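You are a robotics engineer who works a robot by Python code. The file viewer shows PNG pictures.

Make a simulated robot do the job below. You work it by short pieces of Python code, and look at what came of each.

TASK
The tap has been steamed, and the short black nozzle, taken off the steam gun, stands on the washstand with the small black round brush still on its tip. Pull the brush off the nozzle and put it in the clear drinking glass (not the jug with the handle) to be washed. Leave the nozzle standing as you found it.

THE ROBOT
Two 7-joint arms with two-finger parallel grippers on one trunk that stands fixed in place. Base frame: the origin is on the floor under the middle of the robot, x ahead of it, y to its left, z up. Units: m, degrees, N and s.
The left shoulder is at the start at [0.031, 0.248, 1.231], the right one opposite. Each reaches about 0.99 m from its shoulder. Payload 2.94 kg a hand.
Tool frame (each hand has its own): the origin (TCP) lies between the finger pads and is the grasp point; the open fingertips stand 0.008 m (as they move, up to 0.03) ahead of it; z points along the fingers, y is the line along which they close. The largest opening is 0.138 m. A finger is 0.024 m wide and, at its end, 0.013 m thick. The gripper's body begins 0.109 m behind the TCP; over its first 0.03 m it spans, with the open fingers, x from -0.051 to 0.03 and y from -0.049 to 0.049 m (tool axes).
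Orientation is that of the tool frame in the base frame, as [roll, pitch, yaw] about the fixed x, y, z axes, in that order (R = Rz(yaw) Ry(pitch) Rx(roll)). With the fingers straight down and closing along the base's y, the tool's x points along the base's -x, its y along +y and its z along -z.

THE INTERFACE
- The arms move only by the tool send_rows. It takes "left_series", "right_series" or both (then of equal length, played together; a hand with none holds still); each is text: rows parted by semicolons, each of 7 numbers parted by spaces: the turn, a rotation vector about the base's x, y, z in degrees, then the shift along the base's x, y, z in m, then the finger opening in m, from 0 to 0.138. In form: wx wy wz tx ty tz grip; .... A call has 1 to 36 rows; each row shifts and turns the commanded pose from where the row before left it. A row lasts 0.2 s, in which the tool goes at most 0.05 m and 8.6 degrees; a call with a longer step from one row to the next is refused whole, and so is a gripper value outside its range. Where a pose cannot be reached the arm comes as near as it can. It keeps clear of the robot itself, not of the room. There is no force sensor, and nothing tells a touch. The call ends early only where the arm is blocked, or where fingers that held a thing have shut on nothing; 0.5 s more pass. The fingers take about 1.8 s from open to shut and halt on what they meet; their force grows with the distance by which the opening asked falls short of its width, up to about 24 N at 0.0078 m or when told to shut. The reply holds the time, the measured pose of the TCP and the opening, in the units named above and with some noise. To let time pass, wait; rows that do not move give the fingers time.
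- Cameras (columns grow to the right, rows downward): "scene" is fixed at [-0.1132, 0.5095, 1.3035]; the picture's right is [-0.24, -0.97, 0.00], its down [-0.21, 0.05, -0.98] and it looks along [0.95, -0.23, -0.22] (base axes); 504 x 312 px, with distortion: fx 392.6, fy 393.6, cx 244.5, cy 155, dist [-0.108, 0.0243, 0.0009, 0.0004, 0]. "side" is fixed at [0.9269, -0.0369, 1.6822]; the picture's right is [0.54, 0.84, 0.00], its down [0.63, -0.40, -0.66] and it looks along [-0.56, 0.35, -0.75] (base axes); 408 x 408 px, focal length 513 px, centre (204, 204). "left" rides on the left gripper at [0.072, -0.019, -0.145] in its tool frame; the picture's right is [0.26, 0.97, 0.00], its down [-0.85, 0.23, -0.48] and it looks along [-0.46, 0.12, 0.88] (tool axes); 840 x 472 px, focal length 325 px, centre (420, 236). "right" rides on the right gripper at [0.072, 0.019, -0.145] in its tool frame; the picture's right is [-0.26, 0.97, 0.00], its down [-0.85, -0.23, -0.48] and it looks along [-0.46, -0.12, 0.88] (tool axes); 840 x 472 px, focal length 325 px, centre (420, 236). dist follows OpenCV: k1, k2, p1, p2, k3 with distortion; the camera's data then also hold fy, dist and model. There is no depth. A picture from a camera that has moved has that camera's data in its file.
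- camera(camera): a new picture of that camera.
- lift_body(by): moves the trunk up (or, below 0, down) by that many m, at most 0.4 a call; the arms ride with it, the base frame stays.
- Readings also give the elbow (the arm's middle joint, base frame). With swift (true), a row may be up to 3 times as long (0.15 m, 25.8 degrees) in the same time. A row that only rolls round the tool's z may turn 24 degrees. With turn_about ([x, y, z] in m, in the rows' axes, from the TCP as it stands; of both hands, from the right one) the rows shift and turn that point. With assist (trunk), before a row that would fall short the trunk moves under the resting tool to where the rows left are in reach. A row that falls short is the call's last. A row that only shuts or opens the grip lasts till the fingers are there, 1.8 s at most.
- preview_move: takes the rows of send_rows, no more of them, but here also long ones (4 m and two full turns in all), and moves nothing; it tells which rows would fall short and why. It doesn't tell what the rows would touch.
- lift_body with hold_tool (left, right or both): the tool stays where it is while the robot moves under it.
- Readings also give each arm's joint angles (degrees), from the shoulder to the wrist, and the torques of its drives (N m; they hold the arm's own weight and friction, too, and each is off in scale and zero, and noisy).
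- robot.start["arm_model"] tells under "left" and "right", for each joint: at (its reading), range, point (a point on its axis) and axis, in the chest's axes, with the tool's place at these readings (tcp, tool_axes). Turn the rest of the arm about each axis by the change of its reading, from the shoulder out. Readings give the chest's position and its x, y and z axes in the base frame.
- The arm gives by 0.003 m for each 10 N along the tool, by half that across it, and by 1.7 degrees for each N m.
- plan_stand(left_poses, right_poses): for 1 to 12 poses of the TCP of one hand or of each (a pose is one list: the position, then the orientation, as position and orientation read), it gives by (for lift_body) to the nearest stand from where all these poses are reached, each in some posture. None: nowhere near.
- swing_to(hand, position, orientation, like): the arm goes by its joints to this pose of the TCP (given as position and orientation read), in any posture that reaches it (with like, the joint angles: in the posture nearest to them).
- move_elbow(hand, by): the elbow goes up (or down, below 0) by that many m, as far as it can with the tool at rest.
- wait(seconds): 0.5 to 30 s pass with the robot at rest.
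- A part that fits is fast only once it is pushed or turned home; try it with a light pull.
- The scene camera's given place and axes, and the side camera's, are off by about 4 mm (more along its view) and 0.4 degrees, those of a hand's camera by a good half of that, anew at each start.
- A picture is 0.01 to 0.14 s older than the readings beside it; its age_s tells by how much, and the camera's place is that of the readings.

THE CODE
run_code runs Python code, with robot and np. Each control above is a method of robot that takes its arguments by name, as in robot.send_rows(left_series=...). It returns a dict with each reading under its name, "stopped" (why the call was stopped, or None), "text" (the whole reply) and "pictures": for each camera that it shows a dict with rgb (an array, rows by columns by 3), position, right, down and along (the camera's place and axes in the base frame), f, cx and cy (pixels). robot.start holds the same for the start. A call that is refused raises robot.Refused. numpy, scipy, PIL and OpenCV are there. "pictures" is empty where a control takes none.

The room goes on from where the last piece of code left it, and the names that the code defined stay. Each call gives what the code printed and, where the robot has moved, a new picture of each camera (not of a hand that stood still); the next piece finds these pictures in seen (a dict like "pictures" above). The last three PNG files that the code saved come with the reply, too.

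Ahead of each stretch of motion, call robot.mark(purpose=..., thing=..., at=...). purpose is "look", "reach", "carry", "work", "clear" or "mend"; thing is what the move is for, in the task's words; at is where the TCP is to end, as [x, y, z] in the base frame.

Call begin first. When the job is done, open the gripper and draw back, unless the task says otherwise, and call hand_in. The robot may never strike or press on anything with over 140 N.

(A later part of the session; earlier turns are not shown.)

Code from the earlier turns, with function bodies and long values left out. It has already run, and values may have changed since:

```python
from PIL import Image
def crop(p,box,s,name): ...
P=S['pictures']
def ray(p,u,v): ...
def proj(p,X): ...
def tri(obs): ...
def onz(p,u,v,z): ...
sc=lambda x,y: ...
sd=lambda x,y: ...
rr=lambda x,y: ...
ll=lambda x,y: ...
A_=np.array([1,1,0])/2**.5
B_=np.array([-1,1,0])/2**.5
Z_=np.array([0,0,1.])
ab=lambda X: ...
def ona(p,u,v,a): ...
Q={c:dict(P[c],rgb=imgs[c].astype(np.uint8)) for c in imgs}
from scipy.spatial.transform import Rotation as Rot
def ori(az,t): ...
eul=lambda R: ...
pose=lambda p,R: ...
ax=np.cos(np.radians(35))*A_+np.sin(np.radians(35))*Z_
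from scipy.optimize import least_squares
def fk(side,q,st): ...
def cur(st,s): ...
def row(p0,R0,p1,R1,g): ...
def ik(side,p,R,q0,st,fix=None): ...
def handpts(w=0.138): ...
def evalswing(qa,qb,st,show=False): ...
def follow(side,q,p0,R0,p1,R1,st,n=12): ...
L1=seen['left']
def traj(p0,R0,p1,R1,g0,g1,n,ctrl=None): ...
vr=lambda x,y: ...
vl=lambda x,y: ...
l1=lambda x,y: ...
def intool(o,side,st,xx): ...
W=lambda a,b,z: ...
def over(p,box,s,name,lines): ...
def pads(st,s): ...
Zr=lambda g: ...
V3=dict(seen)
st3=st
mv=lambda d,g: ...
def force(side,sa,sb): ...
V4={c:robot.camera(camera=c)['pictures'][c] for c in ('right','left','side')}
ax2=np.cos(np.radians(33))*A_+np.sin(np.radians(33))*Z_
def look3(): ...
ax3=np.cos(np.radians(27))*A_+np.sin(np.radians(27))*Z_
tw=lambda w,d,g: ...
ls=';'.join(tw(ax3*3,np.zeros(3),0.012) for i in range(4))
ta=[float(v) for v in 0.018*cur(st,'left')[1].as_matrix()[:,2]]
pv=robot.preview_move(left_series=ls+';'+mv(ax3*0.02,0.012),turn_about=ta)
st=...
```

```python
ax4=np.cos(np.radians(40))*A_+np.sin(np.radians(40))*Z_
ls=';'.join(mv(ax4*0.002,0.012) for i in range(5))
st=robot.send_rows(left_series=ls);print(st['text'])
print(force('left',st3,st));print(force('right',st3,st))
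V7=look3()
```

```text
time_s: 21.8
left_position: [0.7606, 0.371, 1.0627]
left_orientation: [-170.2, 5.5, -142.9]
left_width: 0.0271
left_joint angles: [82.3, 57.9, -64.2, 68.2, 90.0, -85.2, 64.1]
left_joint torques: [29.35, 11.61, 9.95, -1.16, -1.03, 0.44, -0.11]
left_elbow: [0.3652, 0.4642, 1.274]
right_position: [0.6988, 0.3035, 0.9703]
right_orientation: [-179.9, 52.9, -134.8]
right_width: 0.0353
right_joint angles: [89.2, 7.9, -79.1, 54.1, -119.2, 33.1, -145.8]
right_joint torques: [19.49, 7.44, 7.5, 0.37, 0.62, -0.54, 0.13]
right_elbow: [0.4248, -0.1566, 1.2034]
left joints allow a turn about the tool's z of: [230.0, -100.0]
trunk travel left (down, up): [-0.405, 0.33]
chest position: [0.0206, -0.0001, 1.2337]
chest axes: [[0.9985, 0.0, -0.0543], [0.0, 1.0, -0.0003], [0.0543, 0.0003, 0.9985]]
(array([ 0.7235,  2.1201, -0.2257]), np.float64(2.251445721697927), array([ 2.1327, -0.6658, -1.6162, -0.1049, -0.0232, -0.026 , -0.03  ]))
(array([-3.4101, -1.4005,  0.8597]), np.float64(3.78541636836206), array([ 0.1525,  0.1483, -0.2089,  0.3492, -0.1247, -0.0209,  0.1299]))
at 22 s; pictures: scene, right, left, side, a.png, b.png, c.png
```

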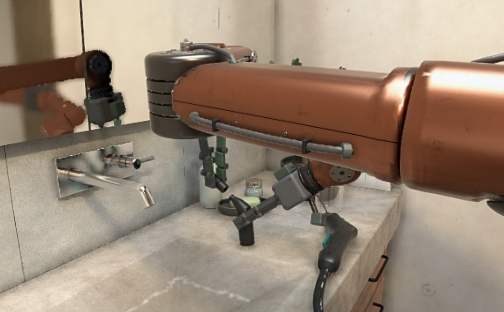

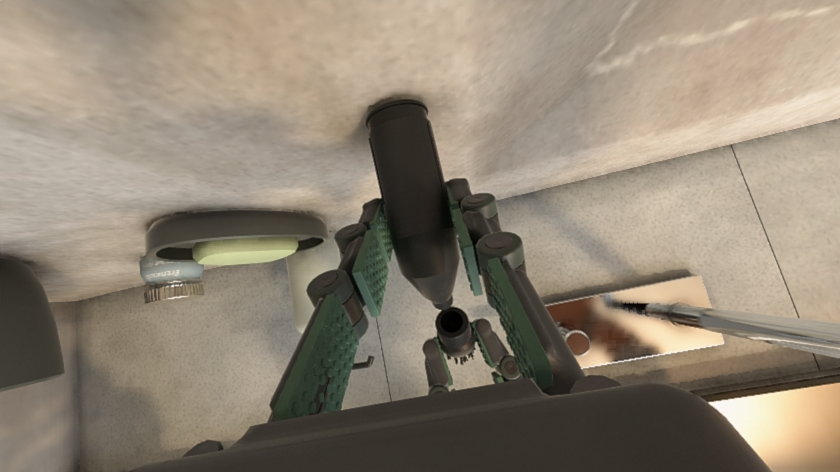

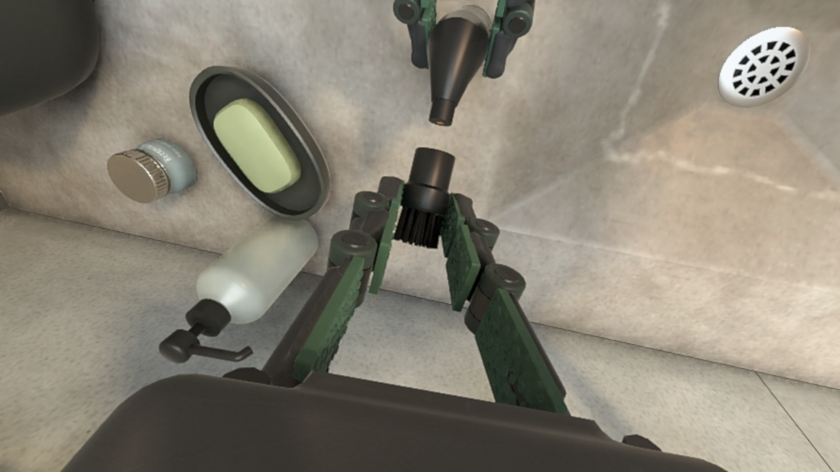

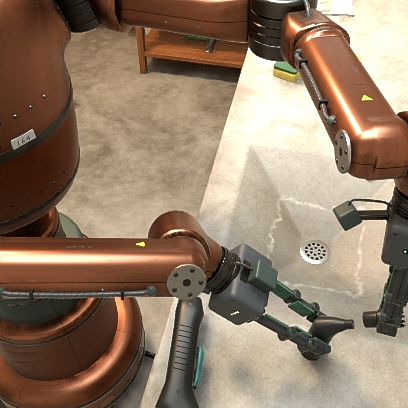

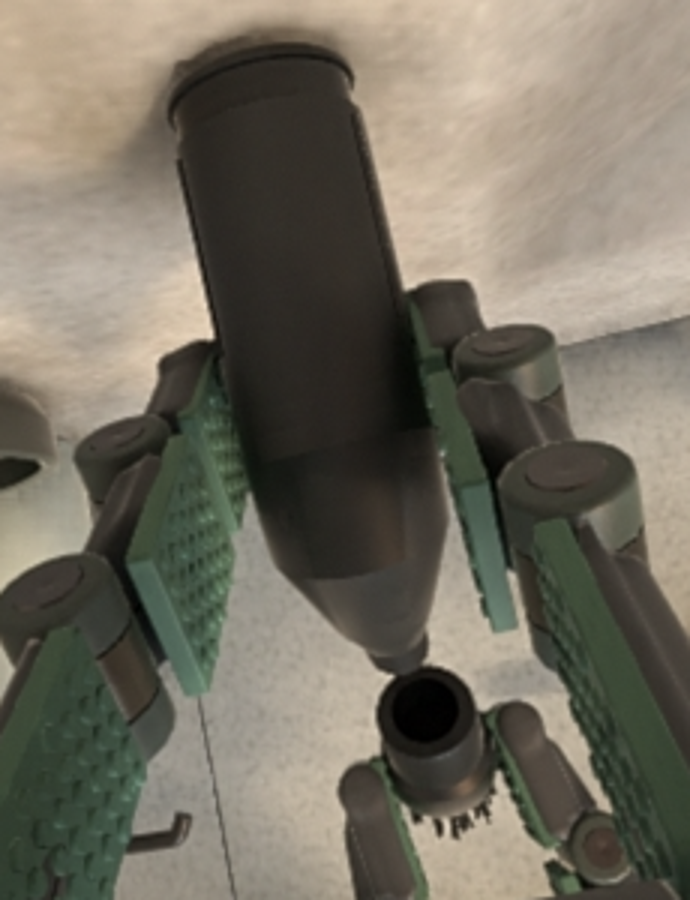

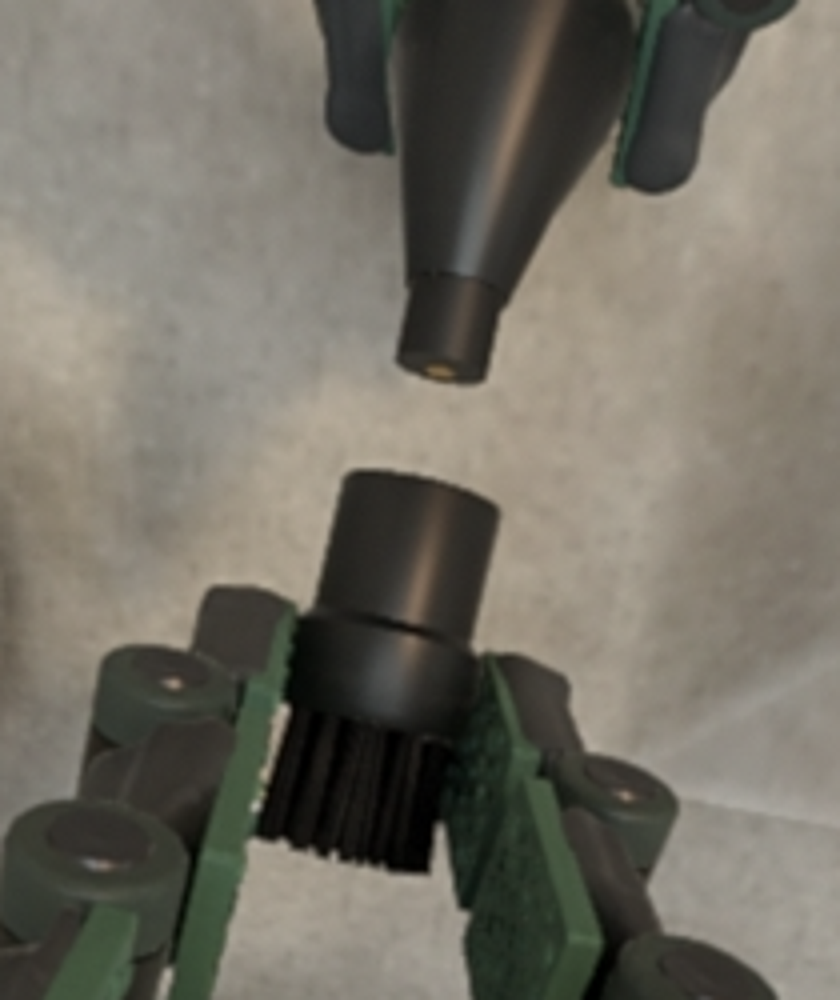

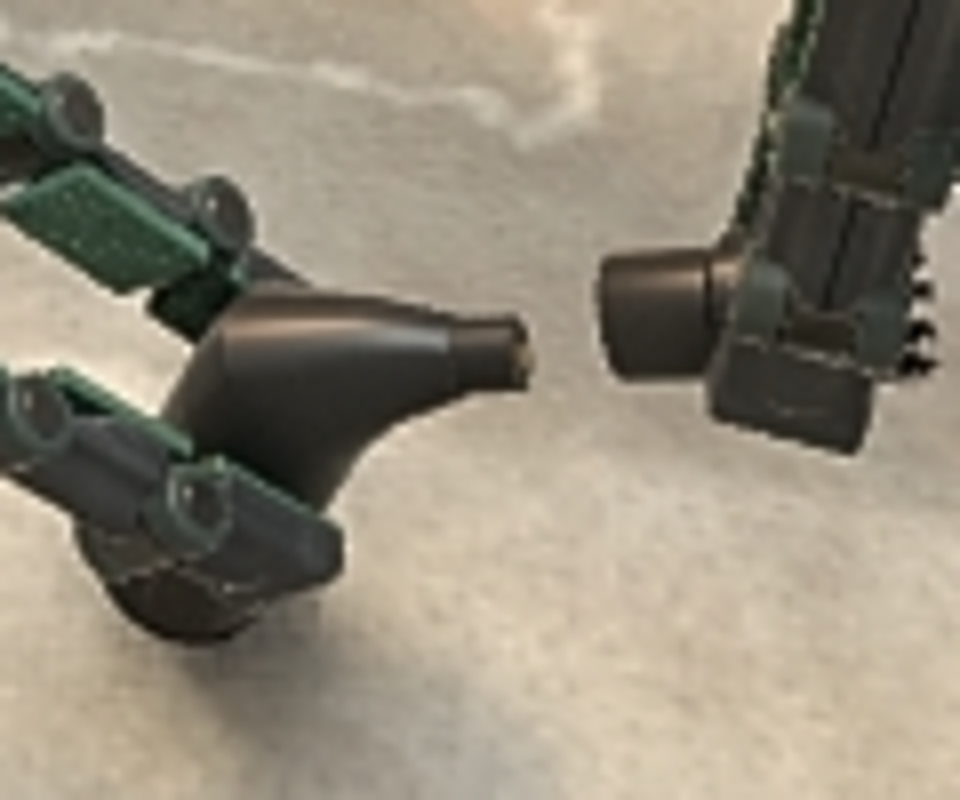

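```python
def avg(c,n=4):
    L=[robot.camera(camera=c)['pictures'][c] for i in range(n)]
    o=dict(L[0]);o['rgb']=np.mean([l['rgb'].astype(float) for l in L],0).astype(np.uint8)
    for k in ('position','right','down','along'): o[k]=np.mean([l[k] for l in L],0)
    return o
V8={c:avg(c) for c in ('scene','side','right','left')}
def circ(c,n,r):
    n=n/np.linalg.norm(n);u=np.cross(n,B_);u/=np.linalg.norm(u);v=np.cross(n,u);t=np.linspace(0,2*np.pi,41)
    return c+r*(np.outer(np.cos(t),u)+np.outer(np.sin(t),v))
b0=W(0.7185,-0.2799,0.9015);kn=W(0.7185,-0.2799,0.9885);G0=W(0.7185,-0.2799,0.96)
def nozz(tilt,da=0,dz=0,c='lime'):
    R=Rot.from_rotvec(B_*np.radians(tilt))
    Cs=[circ(b0,Z_,0.0183),circ(b0+0.0655*Z_,Z_,0.0178),circ(kn+0.0295*ax,ax,0.0078),np.array([b0,kn,kn+0.042*ax])]
    return [(R.apply(C-G0)+G0+da*A_+dz*Z_,c) for C in Cs]
def pair(pa,pb,box,s,name,la,lb):
    over(pa,box,s,'t1.bmp',la);over(pb,box,s,'t2.bmp',lb)
    Image.fromarray(np.hstack([np.array(Image.open('t1.bmp')),np.array(Image.open('t2.bmp'))])).save(name)
pair(V3['scene'],V8['scene'],(212,175,277,255),11,'a.png',nozz(0),nozz(9,0,0.0015))
pair(V3['side'],V8['side'],(295,305,365,370),11,'b.png',nozz(0),nozz(9,0,0.0015))
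pair(V3['right'],V8['right'],(350,85,490,325),5,'c.png',nozz(0),nozz(9,0,0.0015))
```

```text
at 22 s; pictures: a.png, b.png, c.png
```

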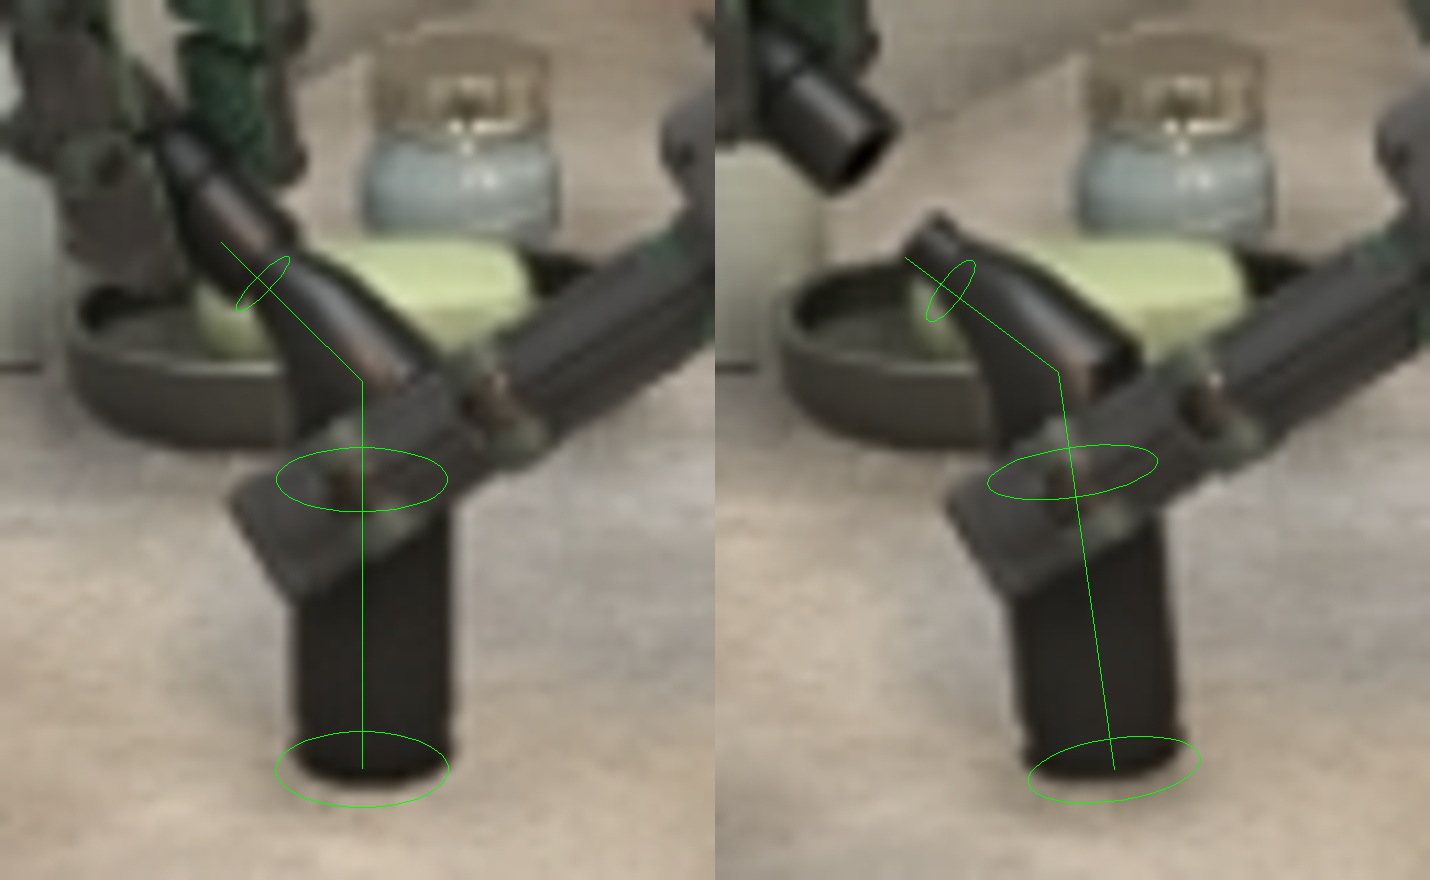

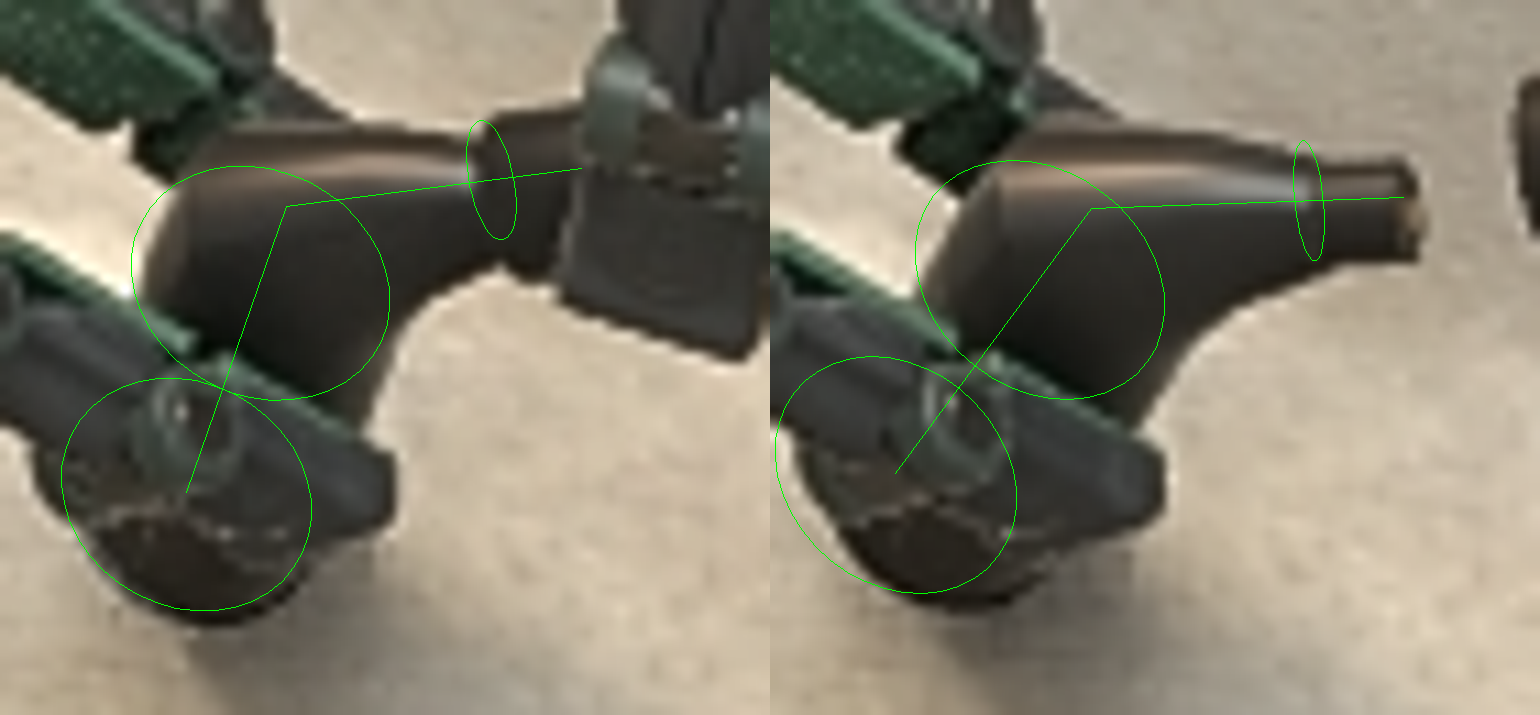

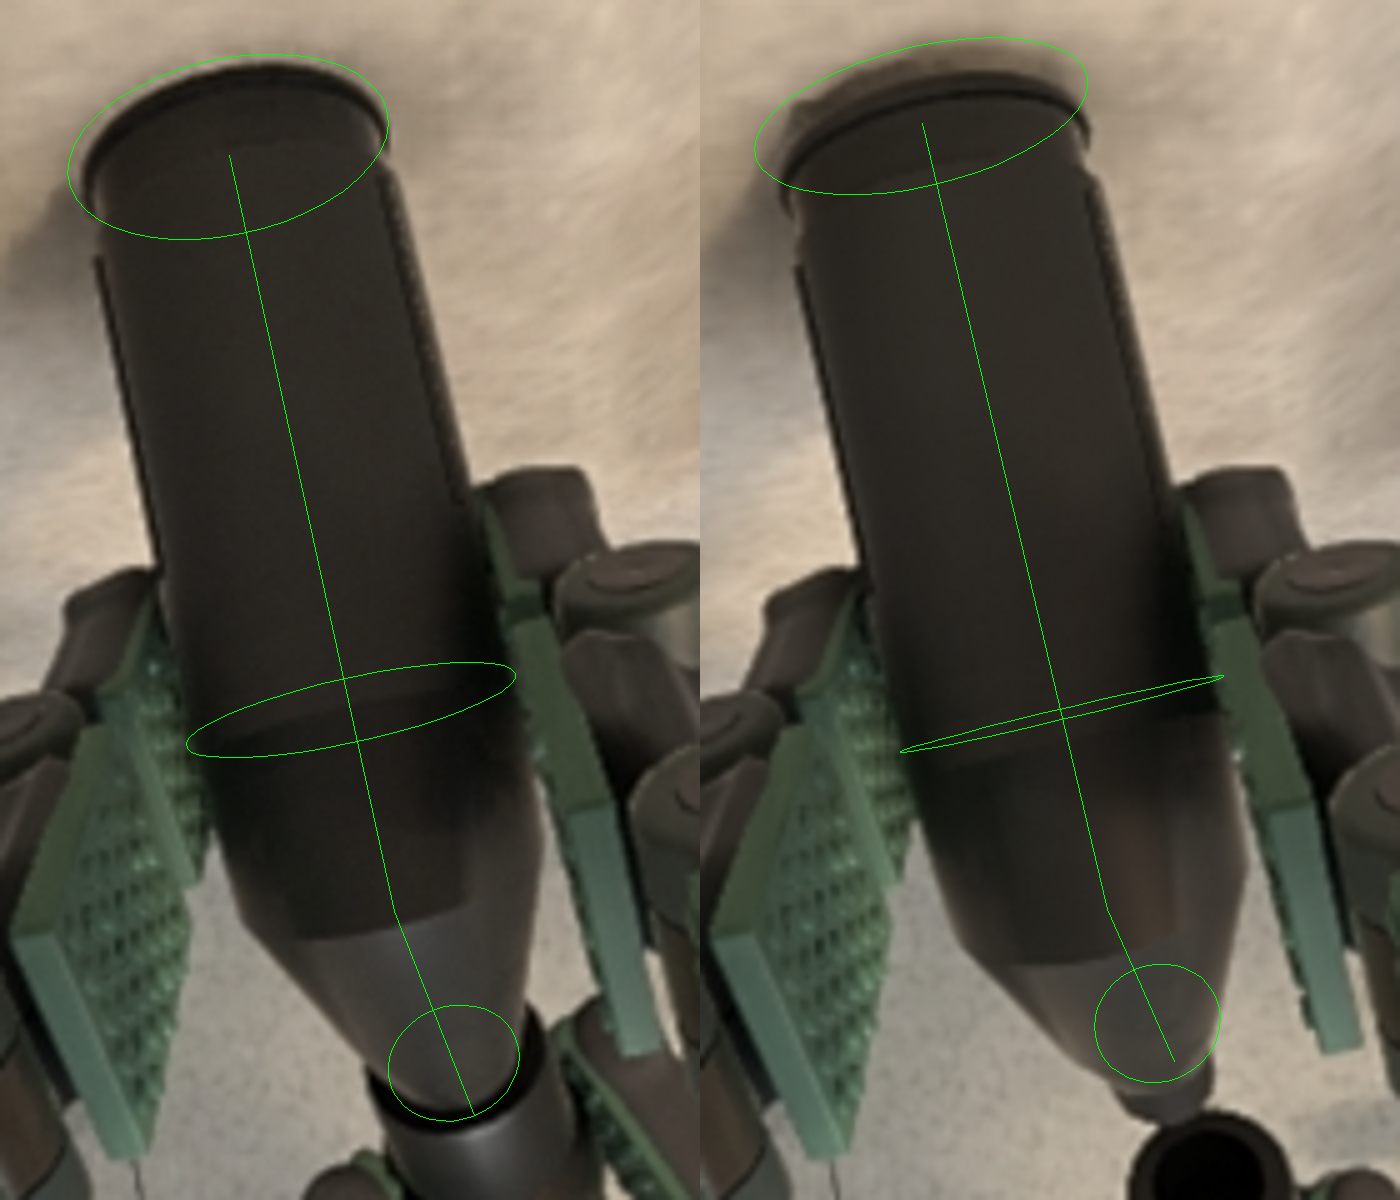

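```python
def centres(p,rows=range(231,243)):
    g=p['rgb'].astype(float).mean(2);o=[]
    for r in rows:
        x=g[r,232:262];dk=x[12:17].mean();l=x[:3].mean();rr_=x[-4:].mean()
        tl=(l+dk)/2;tr=(rr_+dk)/2
        i=np.argmax(x<tl);xl=i-1+(x[i-1]-tl)/(x[i-1]-x[i])
        j=15+np.argmax(x[15:]>tr);xr=j-1+(tr-x[j-1])/(x[j]-x[j-1])
        o.append((r,232+xl,232+xr))
    return np.array(o)
for nm,p in (('start',Q['scene']),('grip',V3['scene']),('now',V8['scene'])):
    c=centres(p);m=c[:,1:].mean(1);k=np.polyfit(c[:,0]-242,m,1);print(nm,np.degrees(np.arctan(k[0])),k[1])
for t in (0,6,9):
    u=proj(P['scene'],nozz(t)[3][0]);print(t,np.degrees(np.arctan2(u[0,0]-u[1,0],u[0,1]-u[1,1])))
cp=V8['right']['position'];print(ab(cp))
ls_=[([cp,cp-0.03*Z_],'red'),([cp-0.03*Z_,cp-0.06*Z_],'yellow'),([cp-0.06*Z_,[cp[0],cp[1],0.902]],'lime'),(np.array([W(0.505+0.022*np.cos(t),ab(cp)[1],0.925+0.022*np.sin(t)) for t in np.linspace(0,6.3,30)]),'cyan')]
over(V8['scene'],(270,165,380,295),8,'a.png',ls_)
over(Q['side'],(130,250,270,408),6,'b.png',ls_)
over(Q['right'],(480,0,700,200),4,'c.png',ls_)
```

```text
start 0.29361078898747295 245.4154480601465
grip 0.8085389719380894 245.436653854468
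now 6.150775810101874 246.78395167944947
0 0.011876386636164967
6 5.37339353675778
9 7.974816026354031
[ 0.5489 -0.2604  1.001 ]
at 22 s; pictures: a.png, b.png, c.png
```

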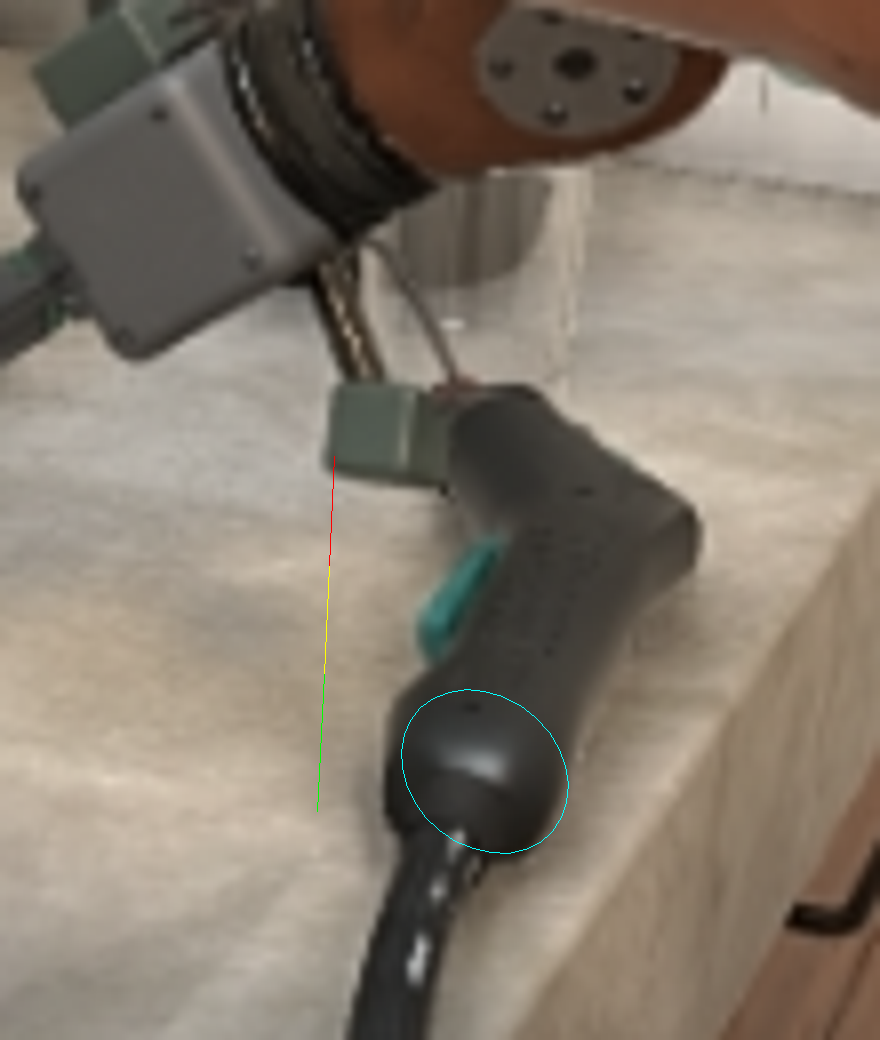

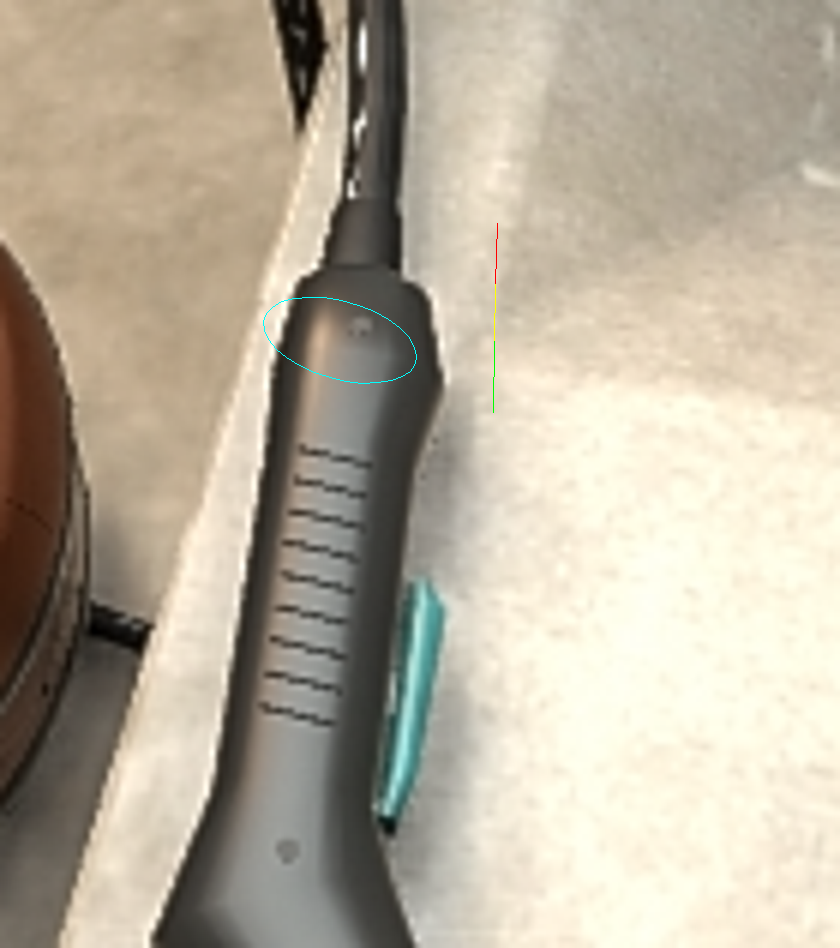

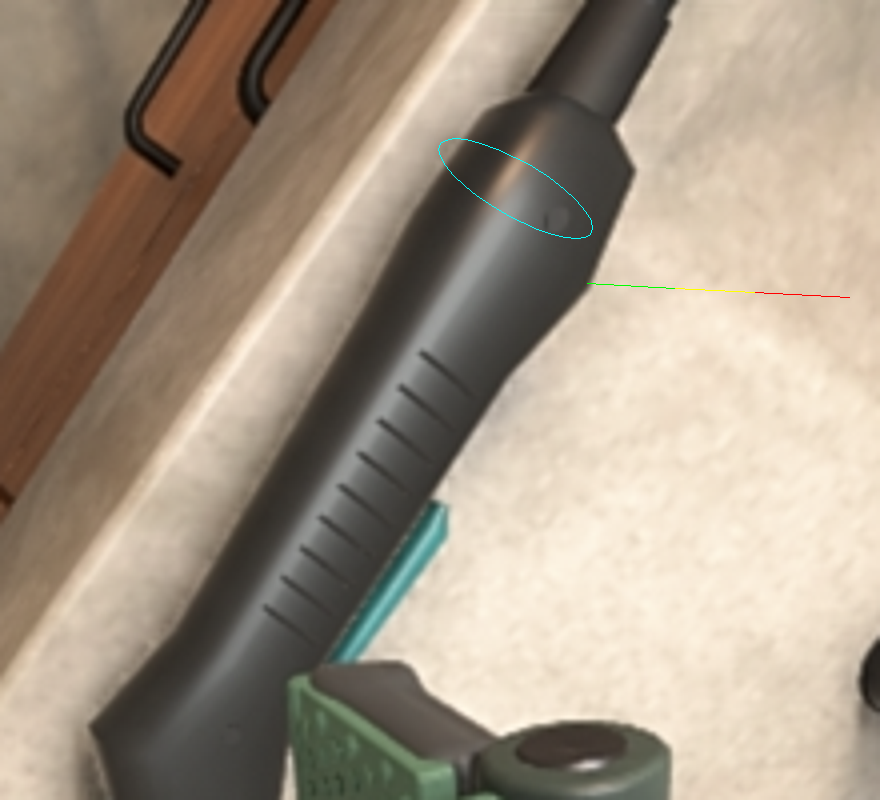

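```python
pR,Rr=cur(st,'right')
bc=W(0.715,-0.2799,0.904)
ang=[1.2,2.0,2.0,1.1,0];da=[0,0.001,0.0015,0.0005,0];dz=[0,0,-0.0005,-0.001,-0.001]
rs=';'.join(tw(-B_*a,A_*x+Z_*z,0.022) for a,x,z in zip(ang,da,dz))
end=Rot.from_rotvec(-B_*np.radians(6.3)).apply(pR-bc)+bc+0.003*A_-0.0025*Z_
robot.mark(purpose='carry',thing='stand the short black nozzle upright on its spot',at=[float(v) for v in end])
st8=st
st=robot.send_rows(right_series=rs,turn_about=[float(v) for v in bc-pR]);print(st['text'],end)
V9={c:avg(c) for c in ('scene','side','right')}
c=centres(V9['scene'],range(232,243));m=c[:,1:].mean(1);k=np.polyfit(c[:,0]-242,m,1);print(np.degrees(np.arctan(k[0])),k[1])
pair(V3['scene'],V9['scene'],(212,175,277,255),11,'a.png',nozz(0),nozz(0))
pair(V3['side'],V9['side'],(295,305,365,370),11,'b.png',nozz(0),nozz(0))
pair(V3['right'],V9['right'],(350,85,490,345),4,'c.png',nozz(0),nozz(0))
```

```text
time_s: 23.7
left_position: [0.7607, 0.3713, 1.0626]
left_orientation: [-170.0, 5.6, -142.8]
left_width: 0.0271
left_joint angles: [82.3, 57.9, -64.2, 68.2, 90.0, -85.2, 64.1]
left_joint torques: [29.7, 10.97, 10.41, -0.76, -1.04, 0.45, -0.11]
left_elbow: [0.3652, 0.4642, 1.274]
right_position: [0.697, 0.3013, 0.9676]
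right_orientation: [-179.7, 59.6, -134.6]
right_width: 0.0353
right_joint angles: [86.6, 10.0, -78.6, 60.7, -135.5, 30.3, -132.1]
right_joint torques: [18.53, 6.66, 7.66, 0.22, 0.37, -0.28, 0.12]
right_elbow: [0.4262, -0.1747, 1.1928]
right joints allow a turn about the tool's z of: [360.0, -140.0]
trunk travel left (down, up): [-0.405, 0.33]
chest position: [0.0207, 0.0, 1.2337]
chest axes: [[0.9985, 0.0, -0.0543], [-0.0001, 1.0, -0.0004], [0.0543, 0.0004, 0.9985]] [0.6958 0.3005 0.9667]
0.1324337480336783 245.2741779303758
at 24 s; pictures: scene, right, side, a.png, b.png, c.png
```

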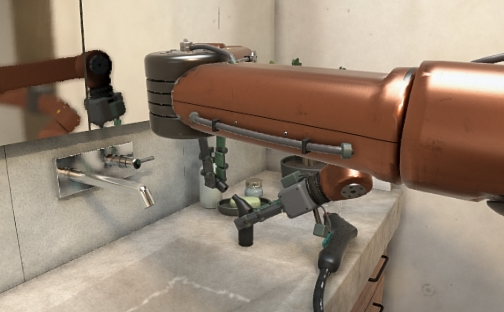

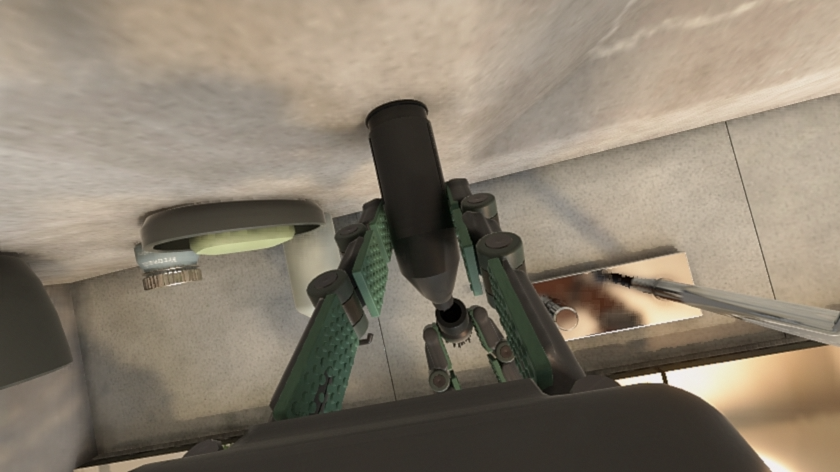

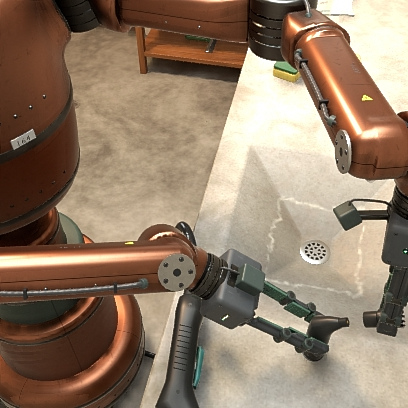

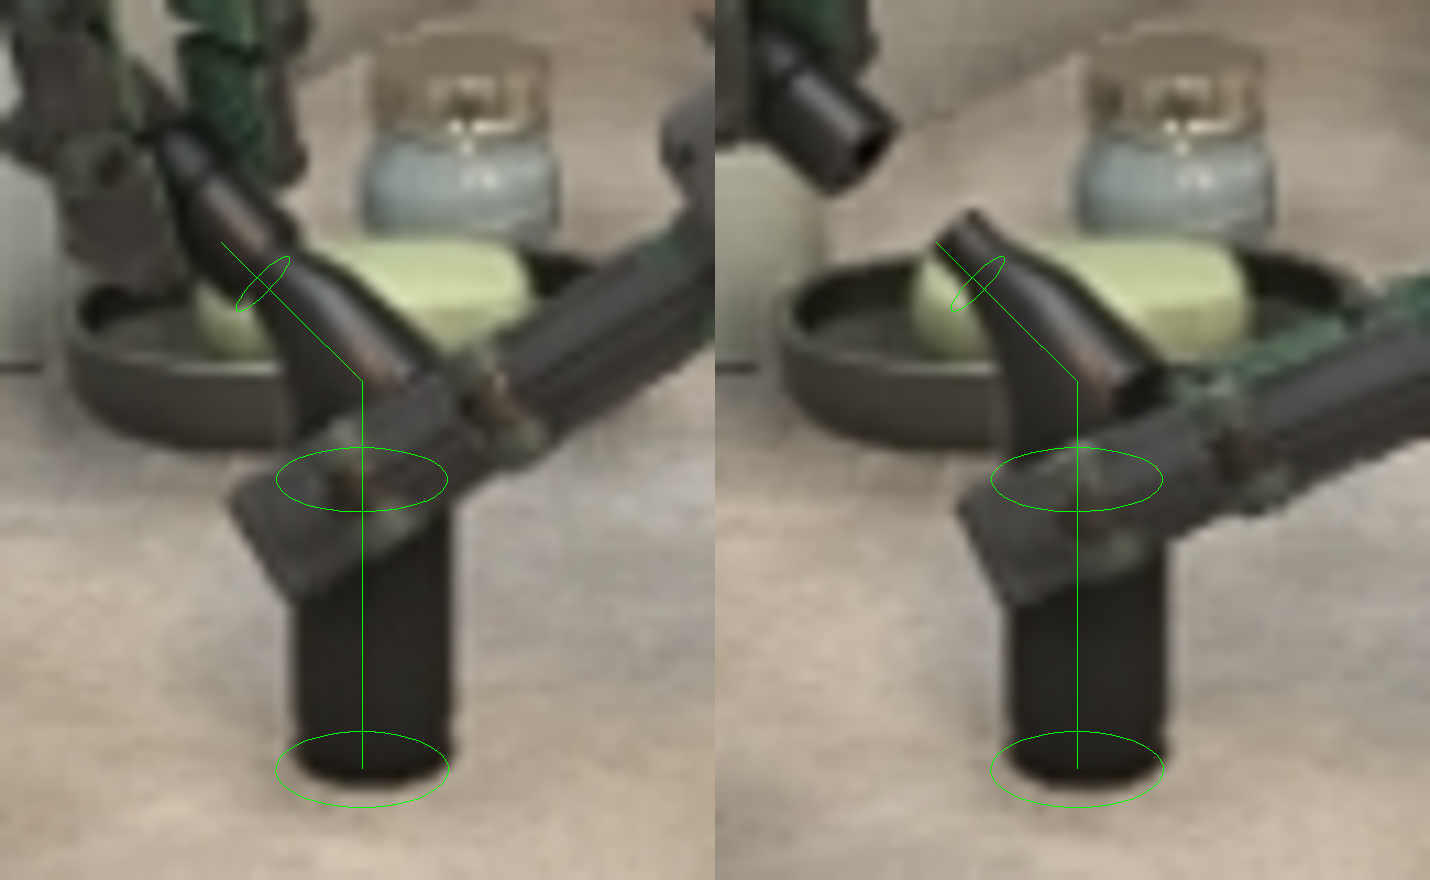

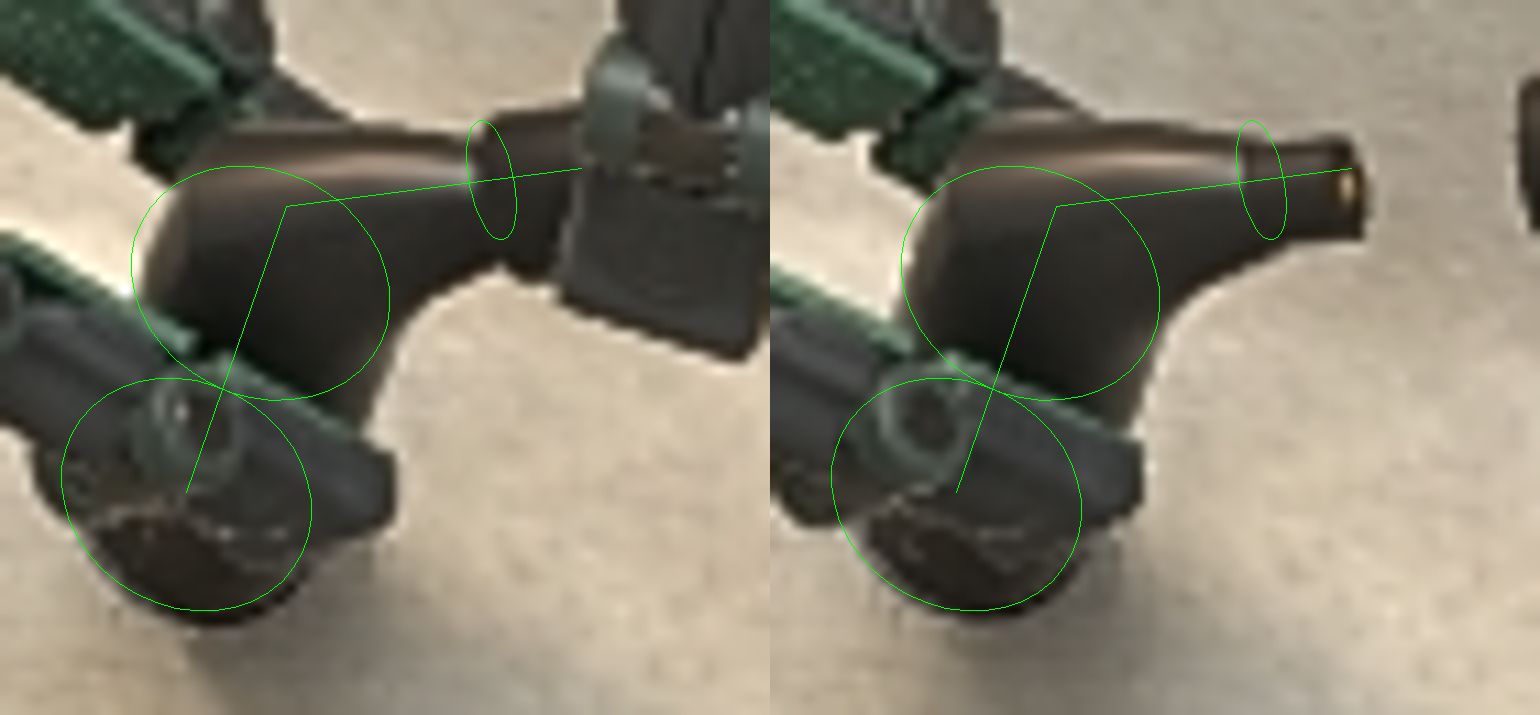

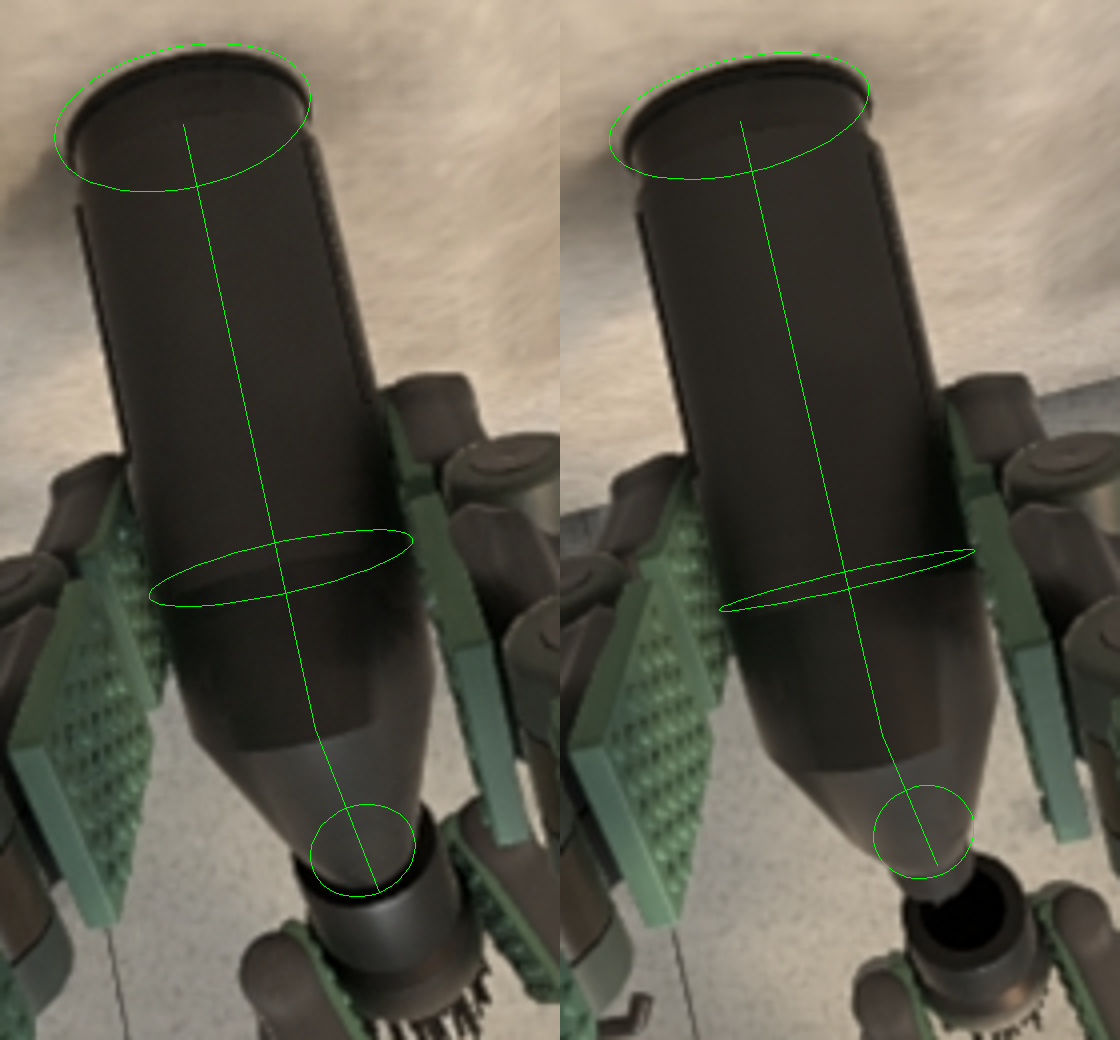

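```python
pL,Rl=cur(st,'left')
l8=lambda x,y:(V8['left'],330+x/4-.5,30+y/4-.5)
s8=lambda x,y:(V8['side'],288+x/8-.5,280+y/8-.5)
r8=lambda x,y:(V8['right'],310+x/3-.5,85+y/3-.5)
se=tri([l8(421,495),s8(610,317),r8(426,710)]);be=tri([l8(343,855),s8(925,315),r8(450,810)])
seT=Rl.inv().apply(se[0]-pL);beT=Rl.inv().apply(be[0]-pL);print(seT,se[1],beT,be[1],np.linalg.norm(seT-beT))
# glass rim circle fit
rimR=[(P['right'],460+x/6-.5,230+y/6-.5) for x,y in ((226,605),(260,530),(330,480),(430,459),(520,470),(575,520),(590,580),(560,655),(490,707),(400,727),(310,715),(250,670))]
rimL=[(P['left'],x/6-.5,200+y/6-.5) for x,y in ((144,410),(175,355),(245,333),(340,360),(440,425),(500,490),(514,545),(470,592),(390,599),(290,570),(200,505))]
rimS=[sc(x,y) for x,y in ((810,312),(850,293),(895,289),(945,297),(983,318),(945,334),(895,337),(840,330))]
def rimres(v,obs): 
    o=[]
    for p,u,w in obs:
        C=proj(p,np.array([v[0],v[1],v[2]])+v[3]*np.stack([np.cos(np.linspace(0,6.283,1500)),np.sin(np.linspace(0,6.283,1500)),np.zeros(1500)],1))
        d=np.linalg.norm(C-[u,w],axis=1).min();sg=np.sign(np.linalg.norm(onz(p,u,w,v[2])[:2]-v[:2])-v[3]);o.append(sg*d)
    return np.array(o)
for nm,ob in (('RL',rimR+rimL),('RLS',rimR+rimL+rimS)):
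    r=least_squares(rimres,[0.834,0.042,0.993,0.038],args=(ob,),diff_step=None,x_scale=0.001,jac='3-point');print(nm,r.x,np.abs(r.fun).mean())
pRest=np.array([0.56,-0.14,1.10]);RRest=ori(30,45)
pR,Rr=cur(st,'right');zr=Rr.as_matrix()[:,2]
rs=traj(pR,Rr,pRest,RRest,0.07,0.11,22,[pR-0.16*zr+0.01*Z_,np.array([0.55,0.08,1.10])])
print(robot.preview_move(right_series=rs)['text'])
crop(L1,(0,0,320,330),4,'a.png')
```

```text
[ 0.0294 -0.0013  0.0363] [0.0016, 0.0012, 0.001] [-0.0175 -0.0026  0.0117] [0.0043, 0.0038, 0.0029] 0.05300768472621805
RL [0.8405 0.0413 0.9863 0.0398] 1.3164016295419037
RLS [0.839  0.0417 0.9883 0.0396] 1.7679839718717767
every row is in reach
at 24 s; pictures: scene, side, a.png
```

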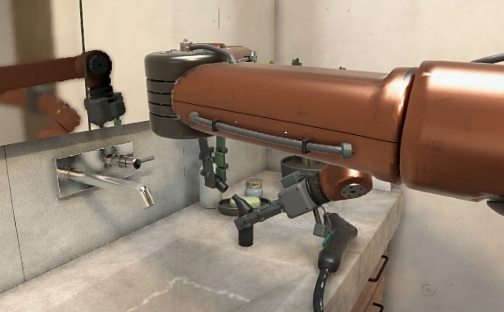

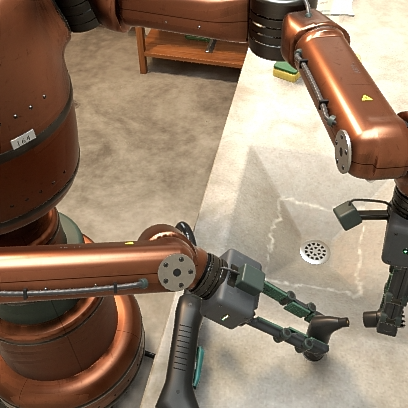

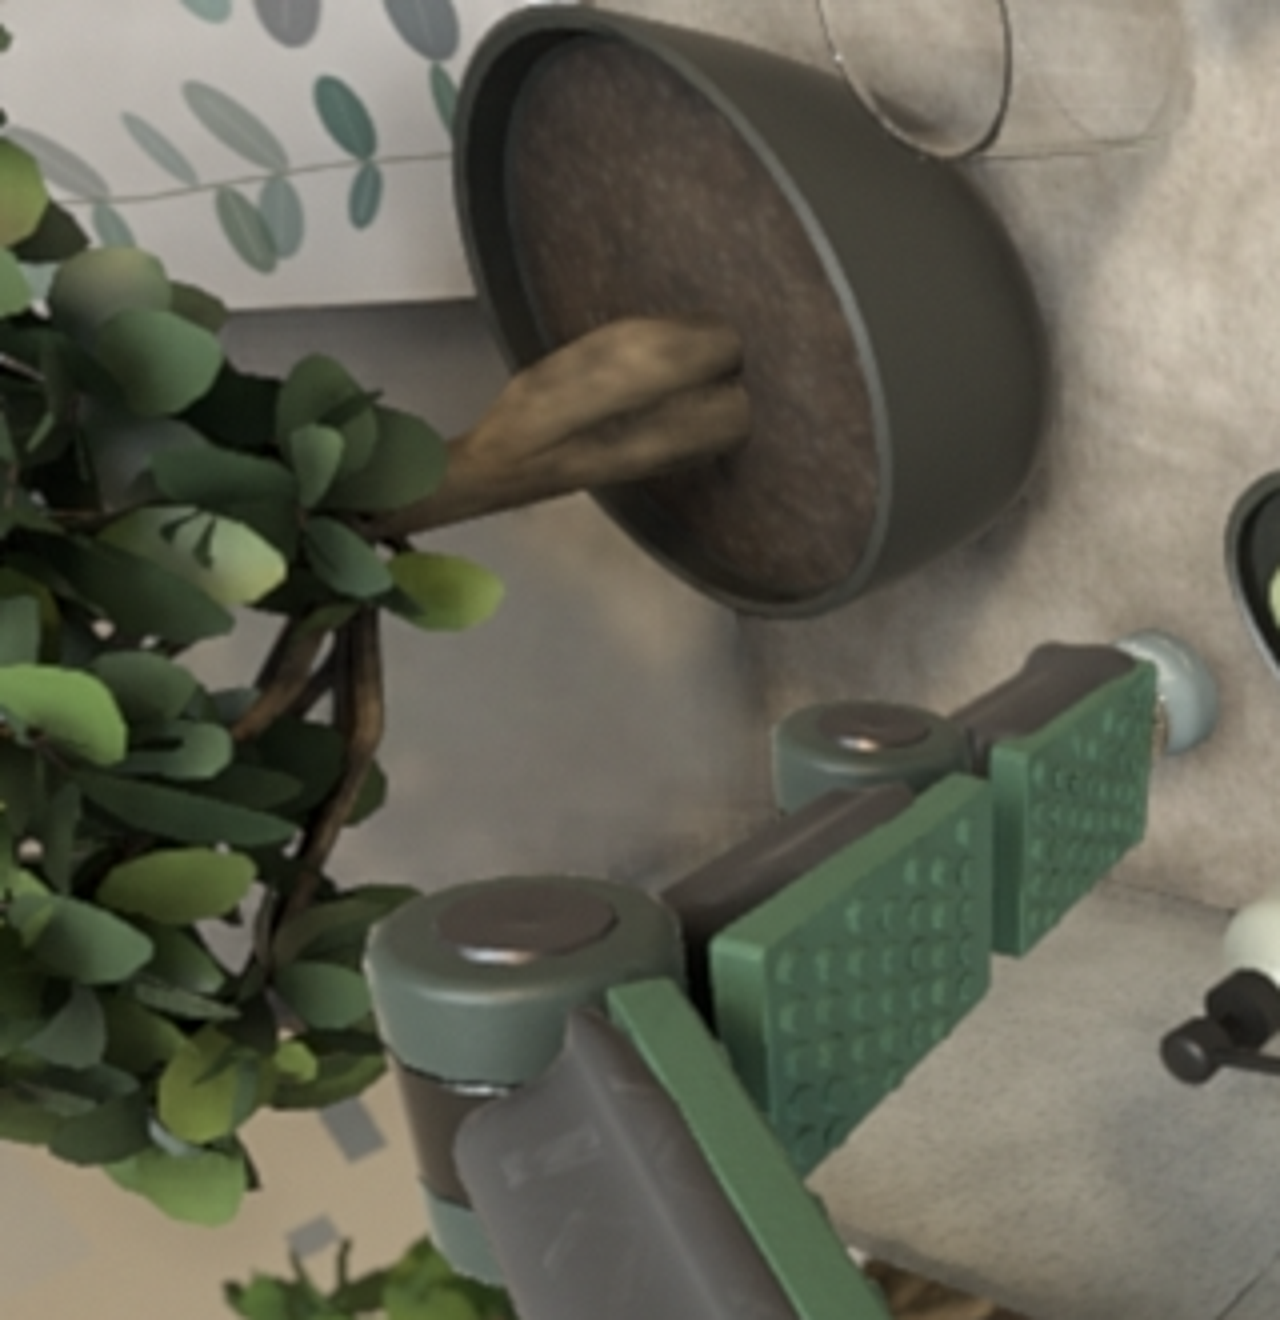

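```python
robot.mark(purpose='clear',thing='short black nozzle',at=[float(v) for v in pRest])
rs=';'.join(Zr(g) for g in (0.033,0.038,0.046,0.062))+';'+traj(pR,Rr,pRest,RRest,0.07,0.12,20,[pR-0.16*zr+0.01*Z_,np.array([0.55,0.08,1.10])])
st=robot.send_rows(right_series=rs);print(st['text'])
for a,b in (((230,555),(825,362)),((160,360),(970,340)),((450,590),(793,468)),((190,1185),(545,215)),((60,710),(735,200)),((180,885),(680,270))):
    print(tri([(L1,a[0]/4,a[1]/4),(P['scene'],160+b[0]/6,45+b[1]/6)]))
```

```text
time_s: 29.9
left_position: [0.7609, 0.3712, 1.0623]
left_orientation: [-170.0, 5.6, -142.8]
left_width: 0.0271
left_joint angles: [82.9, 58.1, -65.6, 68.1, 90.9, -84.5, 64.0]
left_joint torques: [29.38, 11.48, 10.15, -0.84, -1.03, 0.53, -0.1]
left_elbow: [0.3656, 0.4633, 1.2763]
right_position: [0.5602, -0.1412, 1.0992]
right_orientation: [-179.9, 45.0, -149.8]
right_width: 0.121
right_joint angles: [84.2, 79.7, -70.1, 123.8, -108.0, 50.7, -136.2]
right_joint torques: [13.74, 6.21, 8.78, -1.81, 0.43, -0.53, 0.15]
right_elbow: [0.2636, -0.5491, 1.3237]
right joints allow a turn about the tool's z of: [350.0, -40.0]
trunk travel left (down, up): [-0.405, 0.33]
chest position: [0.0207, -0.0004, 1.2342]
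chest axes: [[0.9985, 0.0, -0.0541], [0.0, 1.0, -0.0001], [0.0541, 0.0001, 0.9985]]
(array([0.9718, 0.0885, 1.1915]), [0.0044, 0.0044])
(array([0.9357, 0.0423, 1.1946]), [0.0207, 0.0207])
(array([1.0089, 0.0893, 1.1352]), [0.0035, 0.0035])
(array([1.1056, 0.1937, 1.2609]), [0.0018, 0.0018])
(array([0.8881, 0.1672, 1.271 ]), [0.0065, 0.0065])
(array([1.0238, 0.1457, 1.2351]), [0.0028, 0.0028])
at 30 s; pictures: scene, right, side
```

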